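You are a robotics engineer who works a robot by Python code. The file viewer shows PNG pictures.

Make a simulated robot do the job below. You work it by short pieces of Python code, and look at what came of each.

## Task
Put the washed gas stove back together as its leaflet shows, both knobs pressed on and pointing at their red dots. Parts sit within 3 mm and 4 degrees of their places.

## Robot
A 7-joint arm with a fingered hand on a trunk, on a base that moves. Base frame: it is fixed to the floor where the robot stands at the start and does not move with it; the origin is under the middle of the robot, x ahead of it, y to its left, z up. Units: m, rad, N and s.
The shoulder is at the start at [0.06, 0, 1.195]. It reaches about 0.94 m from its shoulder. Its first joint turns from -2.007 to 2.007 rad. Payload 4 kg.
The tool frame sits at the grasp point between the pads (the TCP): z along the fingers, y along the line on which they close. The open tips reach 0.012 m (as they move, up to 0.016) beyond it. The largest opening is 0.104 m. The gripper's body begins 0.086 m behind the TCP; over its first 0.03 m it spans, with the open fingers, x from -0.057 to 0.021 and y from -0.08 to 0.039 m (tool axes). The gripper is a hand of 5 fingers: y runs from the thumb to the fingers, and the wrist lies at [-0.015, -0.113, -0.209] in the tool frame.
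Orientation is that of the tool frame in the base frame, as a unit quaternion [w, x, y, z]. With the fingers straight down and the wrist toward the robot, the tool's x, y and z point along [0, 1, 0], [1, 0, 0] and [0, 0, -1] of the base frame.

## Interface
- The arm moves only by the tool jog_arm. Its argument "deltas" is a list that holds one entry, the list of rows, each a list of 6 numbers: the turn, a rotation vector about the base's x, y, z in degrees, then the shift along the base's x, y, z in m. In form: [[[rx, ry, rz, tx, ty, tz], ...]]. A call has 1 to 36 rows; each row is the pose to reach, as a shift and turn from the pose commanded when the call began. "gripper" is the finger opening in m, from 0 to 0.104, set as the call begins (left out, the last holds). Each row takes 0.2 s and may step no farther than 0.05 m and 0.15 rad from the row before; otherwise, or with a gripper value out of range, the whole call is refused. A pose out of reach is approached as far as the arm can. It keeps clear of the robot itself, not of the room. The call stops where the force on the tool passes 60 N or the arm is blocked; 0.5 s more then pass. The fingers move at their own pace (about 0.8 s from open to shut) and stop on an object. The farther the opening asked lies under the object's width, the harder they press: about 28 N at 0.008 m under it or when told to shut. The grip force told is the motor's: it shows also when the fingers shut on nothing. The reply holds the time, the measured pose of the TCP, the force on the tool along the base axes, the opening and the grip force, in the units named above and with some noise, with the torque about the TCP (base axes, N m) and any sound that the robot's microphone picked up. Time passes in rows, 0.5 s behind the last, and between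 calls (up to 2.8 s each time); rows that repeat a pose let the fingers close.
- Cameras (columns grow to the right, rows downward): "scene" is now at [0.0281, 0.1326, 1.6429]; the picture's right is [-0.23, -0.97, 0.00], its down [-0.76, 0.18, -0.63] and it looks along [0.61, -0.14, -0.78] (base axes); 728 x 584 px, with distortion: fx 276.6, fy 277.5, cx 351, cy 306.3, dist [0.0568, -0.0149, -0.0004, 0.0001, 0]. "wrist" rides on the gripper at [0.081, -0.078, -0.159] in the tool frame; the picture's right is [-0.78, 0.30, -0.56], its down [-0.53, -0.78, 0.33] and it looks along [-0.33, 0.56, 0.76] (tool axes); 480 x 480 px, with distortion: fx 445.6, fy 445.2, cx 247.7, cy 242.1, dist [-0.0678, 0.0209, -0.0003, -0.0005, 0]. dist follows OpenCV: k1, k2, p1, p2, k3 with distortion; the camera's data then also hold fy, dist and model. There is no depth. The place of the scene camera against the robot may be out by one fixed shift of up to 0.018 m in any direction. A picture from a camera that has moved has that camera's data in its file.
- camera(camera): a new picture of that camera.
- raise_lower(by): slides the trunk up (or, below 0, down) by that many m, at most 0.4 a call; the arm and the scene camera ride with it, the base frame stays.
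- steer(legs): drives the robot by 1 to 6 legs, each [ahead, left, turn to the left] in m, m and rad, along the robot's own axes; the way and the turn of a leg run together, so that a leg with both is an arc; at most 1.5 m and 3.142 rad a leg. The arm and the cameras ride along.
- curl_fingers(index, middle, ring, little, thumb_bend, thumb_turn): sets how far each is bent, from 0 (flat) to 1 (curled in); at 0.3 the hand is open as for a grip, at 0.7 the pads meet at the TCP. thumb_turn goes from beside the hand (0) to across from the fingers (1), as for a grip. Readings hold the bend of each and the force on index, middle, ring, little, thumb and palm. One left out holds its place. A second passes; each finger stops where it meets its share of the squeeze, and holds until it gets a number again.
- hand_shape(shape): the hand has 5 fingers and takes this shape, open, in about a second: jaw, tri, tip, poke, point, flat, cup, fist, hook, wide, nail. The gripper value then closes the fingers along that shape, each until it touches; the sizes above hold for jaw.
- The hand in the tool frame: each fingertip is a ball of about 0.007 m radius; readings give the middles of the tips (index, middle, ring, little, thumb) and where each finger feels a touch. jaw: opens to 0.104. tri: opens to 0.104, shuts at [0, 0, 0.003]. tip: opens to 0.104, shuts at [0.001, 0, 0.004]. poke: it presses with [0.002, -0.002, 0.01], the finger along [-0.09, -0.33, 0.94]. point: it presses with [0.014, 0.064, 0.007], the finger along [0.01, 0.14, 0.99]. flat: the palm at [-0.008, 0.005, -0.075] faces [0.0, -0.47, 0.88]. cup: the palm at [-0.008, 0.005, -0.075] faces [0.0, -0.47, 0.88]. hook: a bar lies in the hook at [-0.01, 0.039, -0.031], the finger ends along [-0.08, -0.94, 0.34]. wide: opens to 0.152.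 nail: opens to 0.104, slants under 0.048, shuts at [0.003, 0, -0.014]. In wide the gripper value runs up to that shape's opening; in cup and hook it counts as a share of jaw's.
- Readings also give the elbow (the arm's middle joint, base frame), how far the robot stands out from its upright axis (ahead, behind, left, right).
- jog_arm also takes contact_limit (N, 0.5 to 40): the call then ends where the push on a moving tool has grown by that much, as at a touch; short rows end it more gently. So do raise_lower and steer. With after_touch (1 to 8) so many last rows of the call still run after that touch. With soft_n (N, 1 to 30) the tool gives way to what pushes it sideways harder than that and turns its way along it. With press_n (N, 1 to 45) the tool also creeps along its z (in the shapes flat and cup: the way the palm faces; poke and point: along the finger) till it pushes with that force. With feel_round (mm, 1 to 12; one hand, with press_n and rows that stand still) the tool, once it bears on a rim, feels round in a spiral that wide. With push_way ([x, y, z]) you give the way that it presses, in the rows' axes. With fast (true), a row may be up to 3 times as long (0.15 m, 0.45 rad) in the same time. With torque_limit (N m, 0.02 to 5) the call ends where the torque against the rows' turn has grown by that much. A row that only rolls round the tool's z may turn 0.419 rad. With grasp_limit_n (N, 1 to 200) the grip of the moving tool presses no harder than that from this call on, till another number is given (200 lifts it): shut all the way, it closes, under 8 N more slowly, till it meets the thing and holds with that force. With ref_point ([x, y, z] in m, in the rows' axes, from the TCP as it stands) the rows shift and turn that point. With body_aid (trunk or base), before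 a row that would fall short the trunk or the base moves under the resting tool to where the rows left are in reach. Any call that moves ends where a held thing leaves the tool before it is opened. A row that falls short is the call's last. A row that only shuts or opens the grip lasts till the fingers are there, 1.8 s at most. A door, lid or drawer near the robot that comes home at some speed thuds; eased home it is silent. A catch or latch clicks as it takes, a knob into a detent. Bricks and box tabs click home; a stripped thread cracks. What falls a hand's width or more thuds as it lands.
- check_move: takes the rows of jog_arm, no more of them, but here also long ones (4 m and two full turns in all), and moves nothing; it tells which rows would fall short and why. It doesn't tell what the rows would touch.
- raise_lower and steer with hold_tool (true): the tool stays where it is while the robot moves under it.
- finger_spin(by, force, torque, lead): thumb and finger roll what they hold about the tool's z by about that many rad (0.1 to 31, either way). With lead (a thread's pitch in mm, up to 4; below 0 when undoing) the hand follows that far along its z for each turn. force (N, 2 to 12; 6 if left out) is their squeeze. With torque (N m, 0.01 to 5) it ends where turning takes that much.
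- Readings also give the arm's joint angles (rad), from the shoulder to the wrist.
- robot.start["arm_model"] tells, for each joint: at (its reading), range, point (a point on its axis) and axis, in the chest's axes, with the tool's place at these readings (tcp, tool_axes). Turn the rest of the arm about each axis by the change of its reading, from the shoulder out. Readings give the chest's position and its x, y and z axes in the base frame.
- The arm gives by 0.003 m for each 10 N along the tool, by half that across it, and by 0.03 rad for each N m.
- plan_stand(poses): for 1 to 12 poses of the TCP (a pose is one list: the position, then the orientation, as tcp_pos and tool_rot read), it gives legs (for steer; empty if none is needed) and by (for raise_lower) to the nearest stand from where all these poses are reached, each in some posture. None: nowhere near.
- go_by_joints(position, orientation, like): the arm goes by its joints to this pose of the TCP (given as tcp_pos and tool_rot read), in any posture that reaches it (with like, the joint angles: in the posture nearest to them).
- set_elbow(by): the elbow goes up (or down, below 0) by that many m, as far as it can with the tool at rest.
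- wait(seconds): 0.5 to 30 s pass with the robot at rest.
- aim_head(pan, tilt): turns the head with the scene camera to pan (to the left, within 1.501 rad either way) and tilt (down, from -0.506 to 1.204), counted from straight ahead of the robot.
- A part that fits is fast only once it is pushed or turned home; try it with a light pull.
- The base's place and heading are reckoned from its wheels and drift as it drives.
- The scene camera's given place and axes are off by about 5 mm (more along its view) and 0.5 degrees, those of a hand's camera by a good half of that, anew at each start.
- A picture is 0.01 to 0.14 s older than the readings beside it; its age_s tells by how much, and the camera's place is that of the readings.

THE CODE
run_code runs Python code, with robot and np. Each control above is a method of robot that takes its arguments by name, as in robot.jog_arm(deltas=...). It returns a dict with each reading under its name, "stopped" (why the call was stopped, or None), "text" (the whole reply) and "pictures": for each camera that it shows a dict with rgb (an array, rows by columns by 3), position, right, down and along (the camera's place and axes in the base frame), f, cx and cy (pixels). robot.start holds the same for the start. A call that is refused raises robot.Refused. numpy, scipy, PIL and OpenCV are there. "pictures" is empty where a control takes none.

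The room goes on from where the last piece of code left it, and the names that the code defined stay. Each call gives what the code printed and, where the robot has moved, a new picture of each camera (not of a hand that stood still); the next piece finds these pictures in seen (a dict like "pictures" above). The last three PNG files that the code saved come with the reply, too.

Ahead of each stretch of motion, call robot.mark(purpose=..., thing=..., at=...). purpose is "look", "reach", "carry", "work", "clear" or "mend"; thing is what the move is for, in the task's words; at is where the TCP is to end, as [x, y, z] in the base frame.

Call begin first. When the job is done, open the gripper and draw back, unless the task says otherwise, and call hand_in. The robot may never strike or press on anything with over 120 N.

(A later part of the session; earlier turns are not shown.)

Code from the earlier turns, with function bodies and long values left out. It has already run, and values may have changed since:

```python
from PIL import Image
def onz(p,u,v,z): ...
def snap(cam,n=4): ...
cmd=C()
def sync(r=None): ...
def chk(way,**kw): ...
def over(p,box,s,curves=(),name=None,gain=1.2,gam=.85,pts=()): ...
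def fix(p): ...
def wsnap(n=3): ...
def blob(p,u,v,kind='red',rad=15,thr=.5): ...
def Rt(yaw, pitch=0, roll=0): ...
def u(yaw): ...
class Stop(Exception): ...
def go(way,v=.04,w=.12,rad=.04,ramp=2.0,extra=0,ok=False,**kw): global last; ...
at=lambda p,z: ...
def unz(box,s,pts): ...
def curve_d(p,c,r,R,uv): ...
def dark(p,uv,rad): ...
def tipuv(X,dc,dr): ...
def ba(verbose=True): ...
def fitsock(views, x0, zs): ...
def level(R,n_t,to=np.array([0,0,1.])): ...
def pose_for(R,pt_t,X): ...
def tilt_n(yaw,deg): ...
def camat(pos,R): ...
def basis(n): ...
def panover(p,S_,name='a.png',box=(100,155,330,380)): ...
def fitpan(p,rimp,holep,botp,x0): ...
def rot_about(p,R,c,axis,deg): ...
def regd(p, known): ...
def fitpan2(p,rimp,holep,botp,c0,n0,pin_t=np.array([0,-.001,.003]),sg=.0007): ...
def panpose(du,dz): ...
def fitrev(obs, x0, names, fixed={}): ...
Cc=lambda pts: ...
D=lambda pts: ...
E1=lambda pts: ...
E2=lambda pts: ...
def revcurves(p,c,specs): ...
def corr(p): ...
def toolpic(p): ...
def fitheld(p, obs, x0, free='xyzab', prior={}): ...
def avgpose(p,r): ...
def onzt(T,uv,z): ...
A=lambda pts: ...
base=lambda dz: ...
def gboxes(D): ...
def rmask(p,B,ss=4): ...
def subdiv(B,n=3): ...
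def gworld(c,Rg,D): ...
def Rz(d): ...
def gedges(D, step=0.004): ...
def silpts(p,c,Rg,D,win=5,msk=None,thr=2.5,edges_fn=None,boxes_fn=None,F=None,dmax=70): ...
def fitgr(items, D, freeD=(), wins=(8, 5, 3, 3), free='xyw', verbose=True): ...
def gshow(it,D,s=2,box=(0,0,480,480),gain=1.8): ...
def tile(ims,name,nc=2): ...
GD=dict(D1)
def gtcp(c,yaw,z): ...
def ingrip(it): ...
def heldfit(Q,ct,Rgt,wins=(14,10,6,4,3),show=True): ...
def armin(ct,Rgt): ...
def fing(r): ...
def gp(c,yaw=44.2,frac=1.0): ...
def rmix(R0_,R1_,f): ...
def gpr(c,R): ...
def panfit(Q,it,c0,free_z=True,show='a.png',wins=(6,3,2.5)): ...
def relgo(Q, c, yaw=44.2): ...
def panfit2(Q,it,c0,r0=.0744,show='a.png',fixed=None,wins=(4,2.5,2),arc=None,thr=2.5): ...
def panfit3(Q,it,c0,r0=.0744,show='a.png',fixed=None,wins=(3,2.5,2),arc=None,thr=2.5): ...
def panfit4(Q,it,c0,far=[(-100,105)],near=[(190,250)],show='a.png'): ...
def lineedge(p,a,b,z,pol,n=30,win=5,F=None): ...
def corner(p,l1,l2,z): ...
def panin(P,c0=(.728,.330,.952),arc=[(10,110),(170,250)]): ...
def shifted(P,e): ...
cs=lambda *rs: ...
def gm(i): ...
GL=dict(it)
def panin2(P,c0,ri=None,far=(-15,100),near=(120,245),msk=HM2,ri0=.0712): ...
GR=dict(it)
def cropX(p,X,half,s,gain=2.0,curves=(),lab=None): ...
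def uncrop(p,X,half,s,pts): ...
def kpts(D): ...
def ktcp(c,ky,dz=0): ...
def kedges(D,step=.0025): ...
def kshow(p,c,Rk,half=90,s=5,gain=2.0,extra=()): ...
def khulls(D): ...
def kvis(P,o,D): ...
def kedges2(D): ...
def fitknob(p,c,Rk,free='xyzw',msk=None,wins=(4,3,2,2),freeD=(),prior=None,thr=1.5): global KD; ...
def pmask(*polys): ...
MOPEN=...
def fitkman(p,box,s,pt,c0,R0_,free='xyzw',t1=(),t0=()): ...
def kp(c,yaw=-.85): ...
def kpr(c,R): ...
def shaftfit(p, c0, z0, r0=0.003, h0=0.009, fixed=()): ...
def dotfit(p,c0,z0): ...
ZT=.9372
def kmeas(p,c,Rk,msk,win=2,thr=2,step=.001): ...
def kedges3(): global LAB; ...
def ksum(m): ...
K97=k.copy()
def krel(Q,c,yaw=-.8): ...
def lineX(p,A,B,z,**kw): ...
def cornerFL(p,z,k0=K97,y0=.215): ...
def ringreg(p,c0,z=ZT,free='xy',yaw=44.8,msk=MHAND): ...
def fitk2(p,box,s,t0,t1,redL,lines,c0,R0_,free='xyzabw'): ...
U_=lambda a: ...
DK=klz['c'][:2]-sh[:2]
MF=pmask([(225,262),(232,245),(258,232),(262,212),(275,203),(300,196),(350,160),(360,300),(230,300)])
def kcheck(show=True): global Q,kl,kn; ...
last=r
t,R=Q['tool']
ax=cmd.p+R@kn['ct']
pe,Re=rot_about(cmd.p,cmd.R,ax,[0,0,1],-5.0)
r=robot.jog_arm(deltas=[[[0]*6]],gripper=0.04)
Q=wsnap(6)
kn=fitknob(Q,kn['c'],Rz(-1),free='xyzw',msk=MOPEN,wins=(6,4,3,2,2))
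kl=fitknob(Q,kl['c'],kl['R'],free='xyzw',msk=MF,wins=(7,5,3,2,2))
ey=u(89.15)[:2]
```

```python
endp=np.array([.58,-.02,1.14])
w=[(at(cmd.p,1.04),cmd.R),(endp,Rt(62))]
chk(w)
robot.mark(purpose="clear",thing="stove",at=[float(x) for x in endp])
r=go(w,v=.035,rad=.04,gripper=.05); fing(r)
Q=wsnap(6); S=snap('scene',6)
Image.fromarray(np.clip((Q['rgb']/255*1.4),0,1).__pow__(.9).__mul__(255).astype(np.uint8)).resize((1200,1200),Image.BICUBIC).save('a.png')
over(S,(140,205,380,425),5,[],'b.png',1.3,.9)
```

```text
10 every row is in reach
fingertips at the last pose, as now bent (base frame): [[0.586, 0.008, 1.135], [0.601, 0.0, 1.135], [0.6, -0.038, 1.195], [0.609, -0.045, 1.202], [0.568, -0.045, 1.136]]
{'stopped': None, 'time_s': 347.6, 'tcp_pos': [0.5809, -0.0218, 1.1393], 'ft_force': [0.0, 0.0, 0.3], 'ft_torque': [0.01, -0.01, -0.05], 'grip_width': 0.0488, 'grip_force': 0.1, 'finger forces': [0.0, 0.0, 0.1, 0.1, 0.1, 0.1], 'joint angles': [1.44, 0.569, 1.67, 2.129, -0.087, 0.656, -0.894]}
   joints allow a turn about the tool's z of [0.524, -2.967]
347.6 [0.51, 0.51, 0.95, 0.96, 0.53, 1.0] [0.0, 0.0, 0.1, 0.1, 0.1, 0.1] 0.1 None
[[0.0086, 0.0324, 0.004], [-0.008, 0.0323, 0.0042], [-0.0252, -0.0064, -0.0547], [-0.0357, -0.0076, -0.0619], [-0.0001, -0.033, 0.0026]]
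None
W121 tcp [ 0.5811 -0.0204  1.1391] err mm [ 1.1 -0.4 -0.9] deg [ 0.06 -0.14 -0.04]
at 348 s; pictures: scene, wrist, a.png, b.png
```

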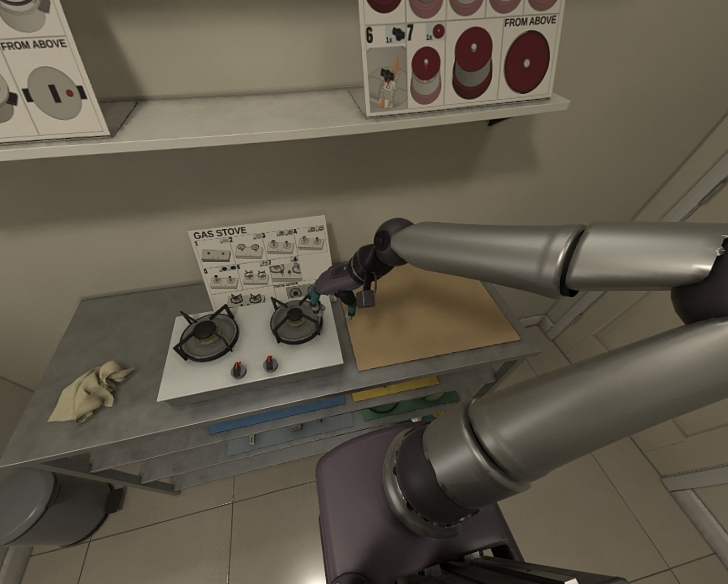

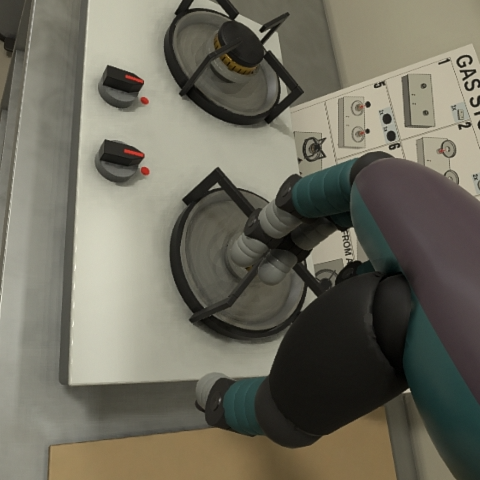

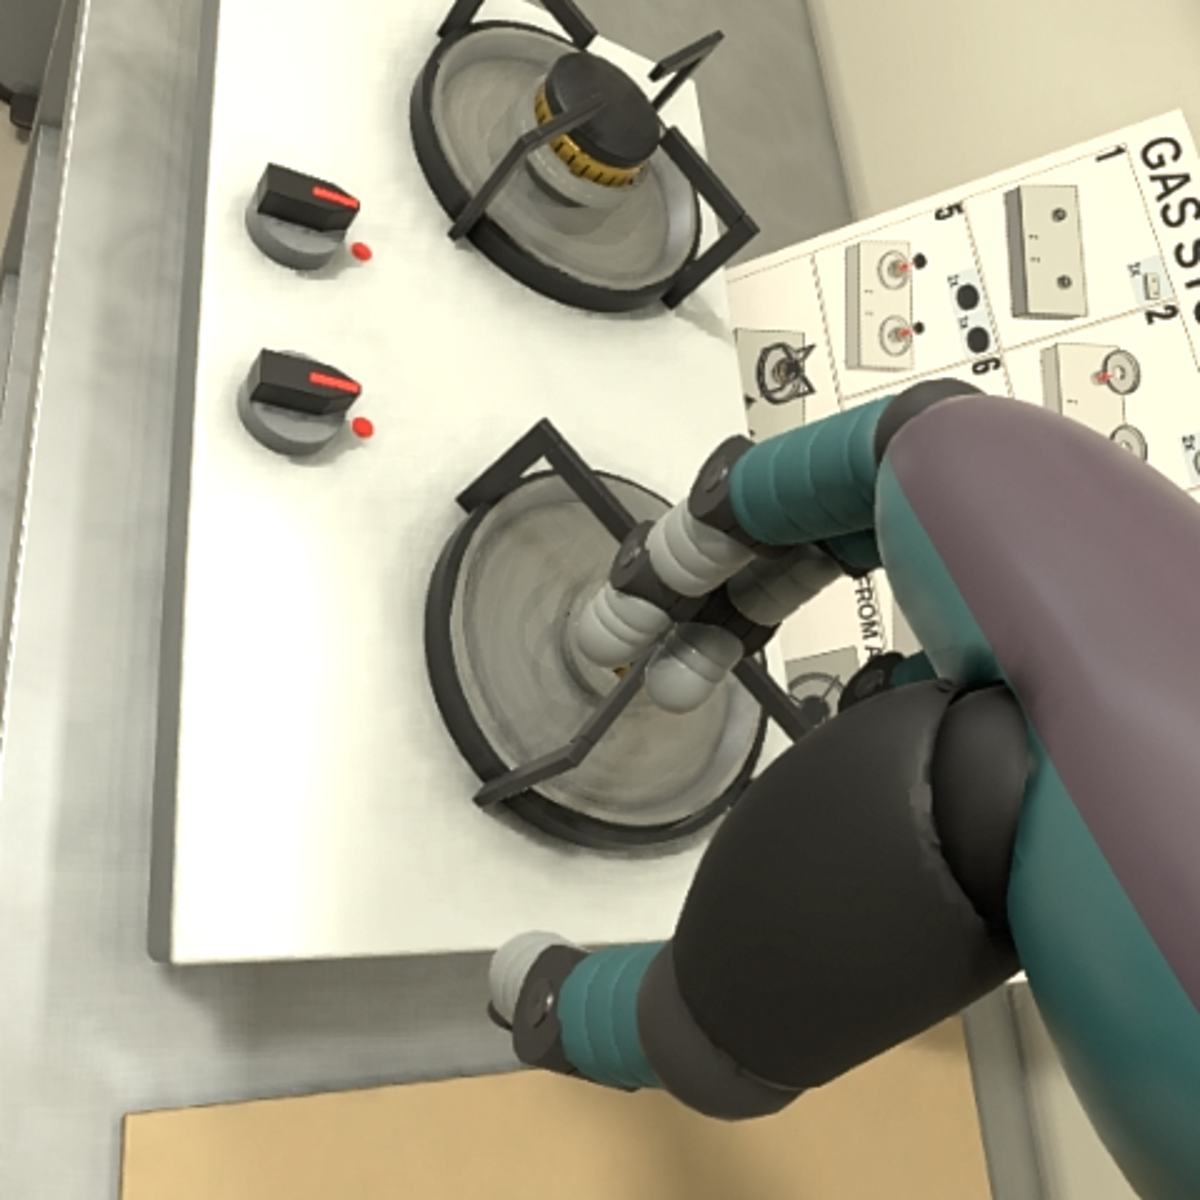

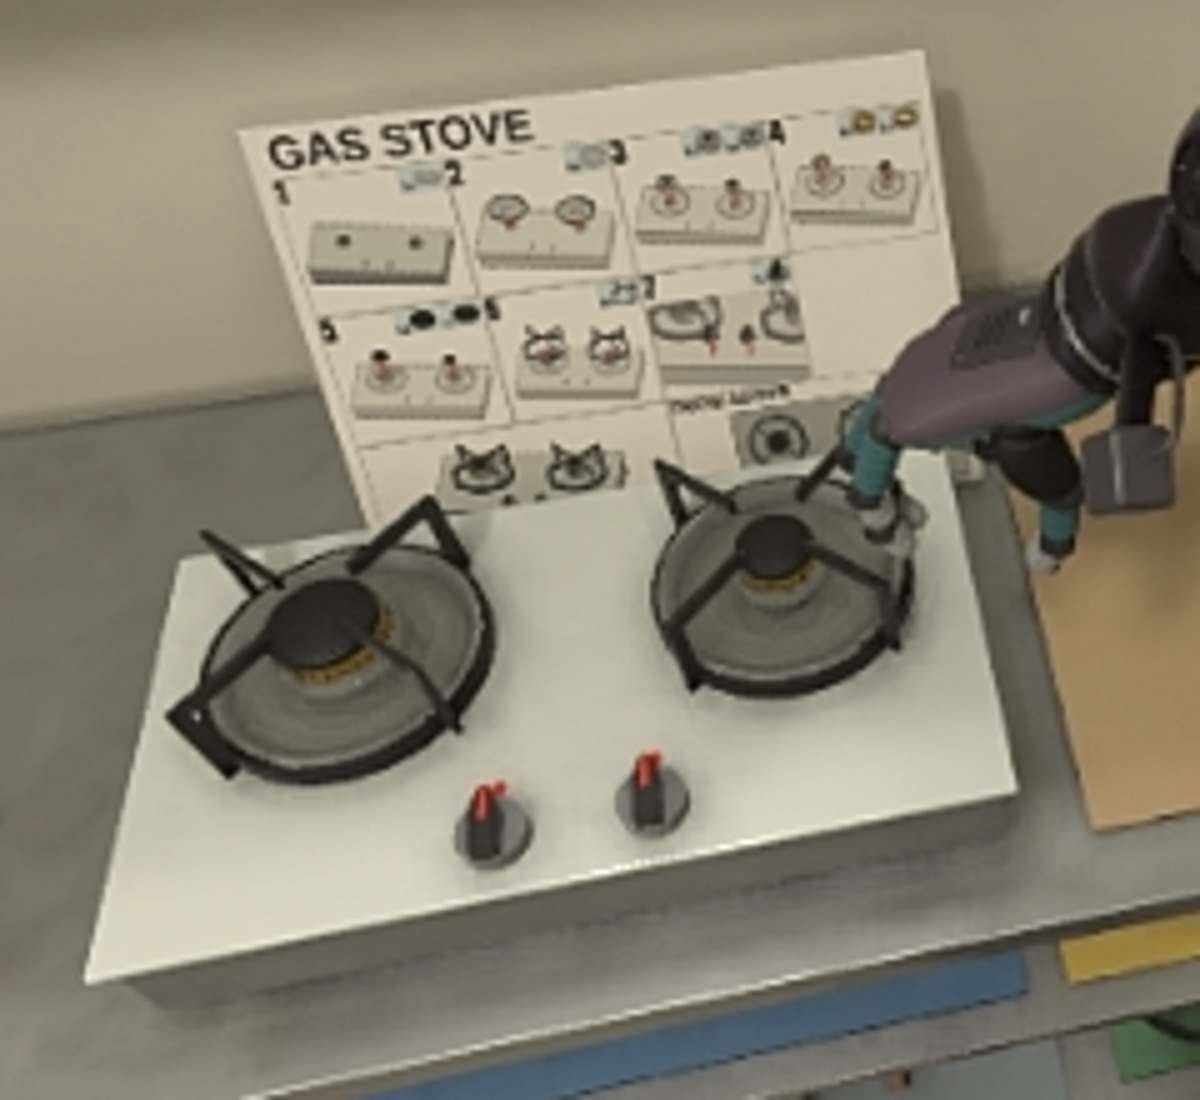

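```python
MO=pmask([(225,250),(240,215),(275,180),(350,155),(385,148),(480,185),(480,480),(450,480),(404,395),(340,425),(300,452),(250,440),(200,425),(192,380),(210,368),(265,372),(275,335),(310,300),(300,270),(275,290),(250,280)])
for nm,G in (('left grate',GL),('right grate',GR)):
    it=dict(p=Q,c=G['c'].copy(),R=G['R'].copy(),msk=MO); print(nm); fitgr([it],GD,(),wins=(6,4,3,2),free='xyzabw')
for nm,K,uv in (('left knob',kl,(144,101)),('right knob',kn,(145,171))):
    print(nm); f_=fitknob(Q,K['c'],K['R'],free='xyzw',msk=None,wins=(5,3,2,1.5))
    f_=fitknob(Q,at(f_['c'],.937),f_['R'],free='xyw',msk=None,wins=(3,2,1.5))
    d_=onz(Q,*blob(Q,*uv,rad=7),.937)-f_['c']; print(' dot at',np.degrees(np.arctan2(d_[1],d_[0])).round(1),np.linalg.norm(d_).round(4))
lineX(Q,K97-ey*.46,K97-ey*.1,ZT,n=50)
print(last['text'][:200])
```

```text
left grate
rms 0.44 mad 0.18 {}
320 [0.7286 0.3334 0.9378] [-0.18 -0.24 44.76]
right grate
rms 0.49 mad 0.16 {}
210 [0.724  0.0804 0.9384] [-0.08 -0.02 44.67]
left knob
knob 152 mad 0.2 [0.5946 0.2519 0.9356] [ 0.    0.   -0.01]
 in tool [0.1165 0.2461 0.2038] [179.94  -0.14 151.97]
knob 152 mad 0.19 [0.5941 0.2507 0.937 ] [0.   0.   0.03]
 in tool [0.1163 0.2449 0.2024] [179.94  -0.14 151.93]
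 dot at -0.8 0.0304
right knob
knob 165 mad 0.18 [0.5932 0.1676 0.9354] [ 0.    0.   -1.21]
 in tool [0.078  0.1711 0.2039] [179.94  -0.14 153.17]
knob 165 mad 0.19 [0.5927 0.1666 0.937 ] [ 0.    0.   -1.21]
 in tool [0.078  0.17   0.2023] [179.94  -0.14 153.17]
 dot at -0.7 0.0303
line [0.5588 0.1478] angle -90.92 rms mm 0.14
time_s: 347.6
tcp_pos: [0.5809, -0.0218, 1.1393]
tool_rot: [0.0, 0.241, 0.97, 0.001]
ft_force: [0.0, 0.0, 0.3]
ft_torque: [0.01, -0.01, -0.05]
grip_width: 0.0488
grip_force: 0.1
shape: tri
bend: [0.51
at 348 s; pictures: none, as the robot has not moved
```

Request:
hand_in()

```text
Handed in.
```

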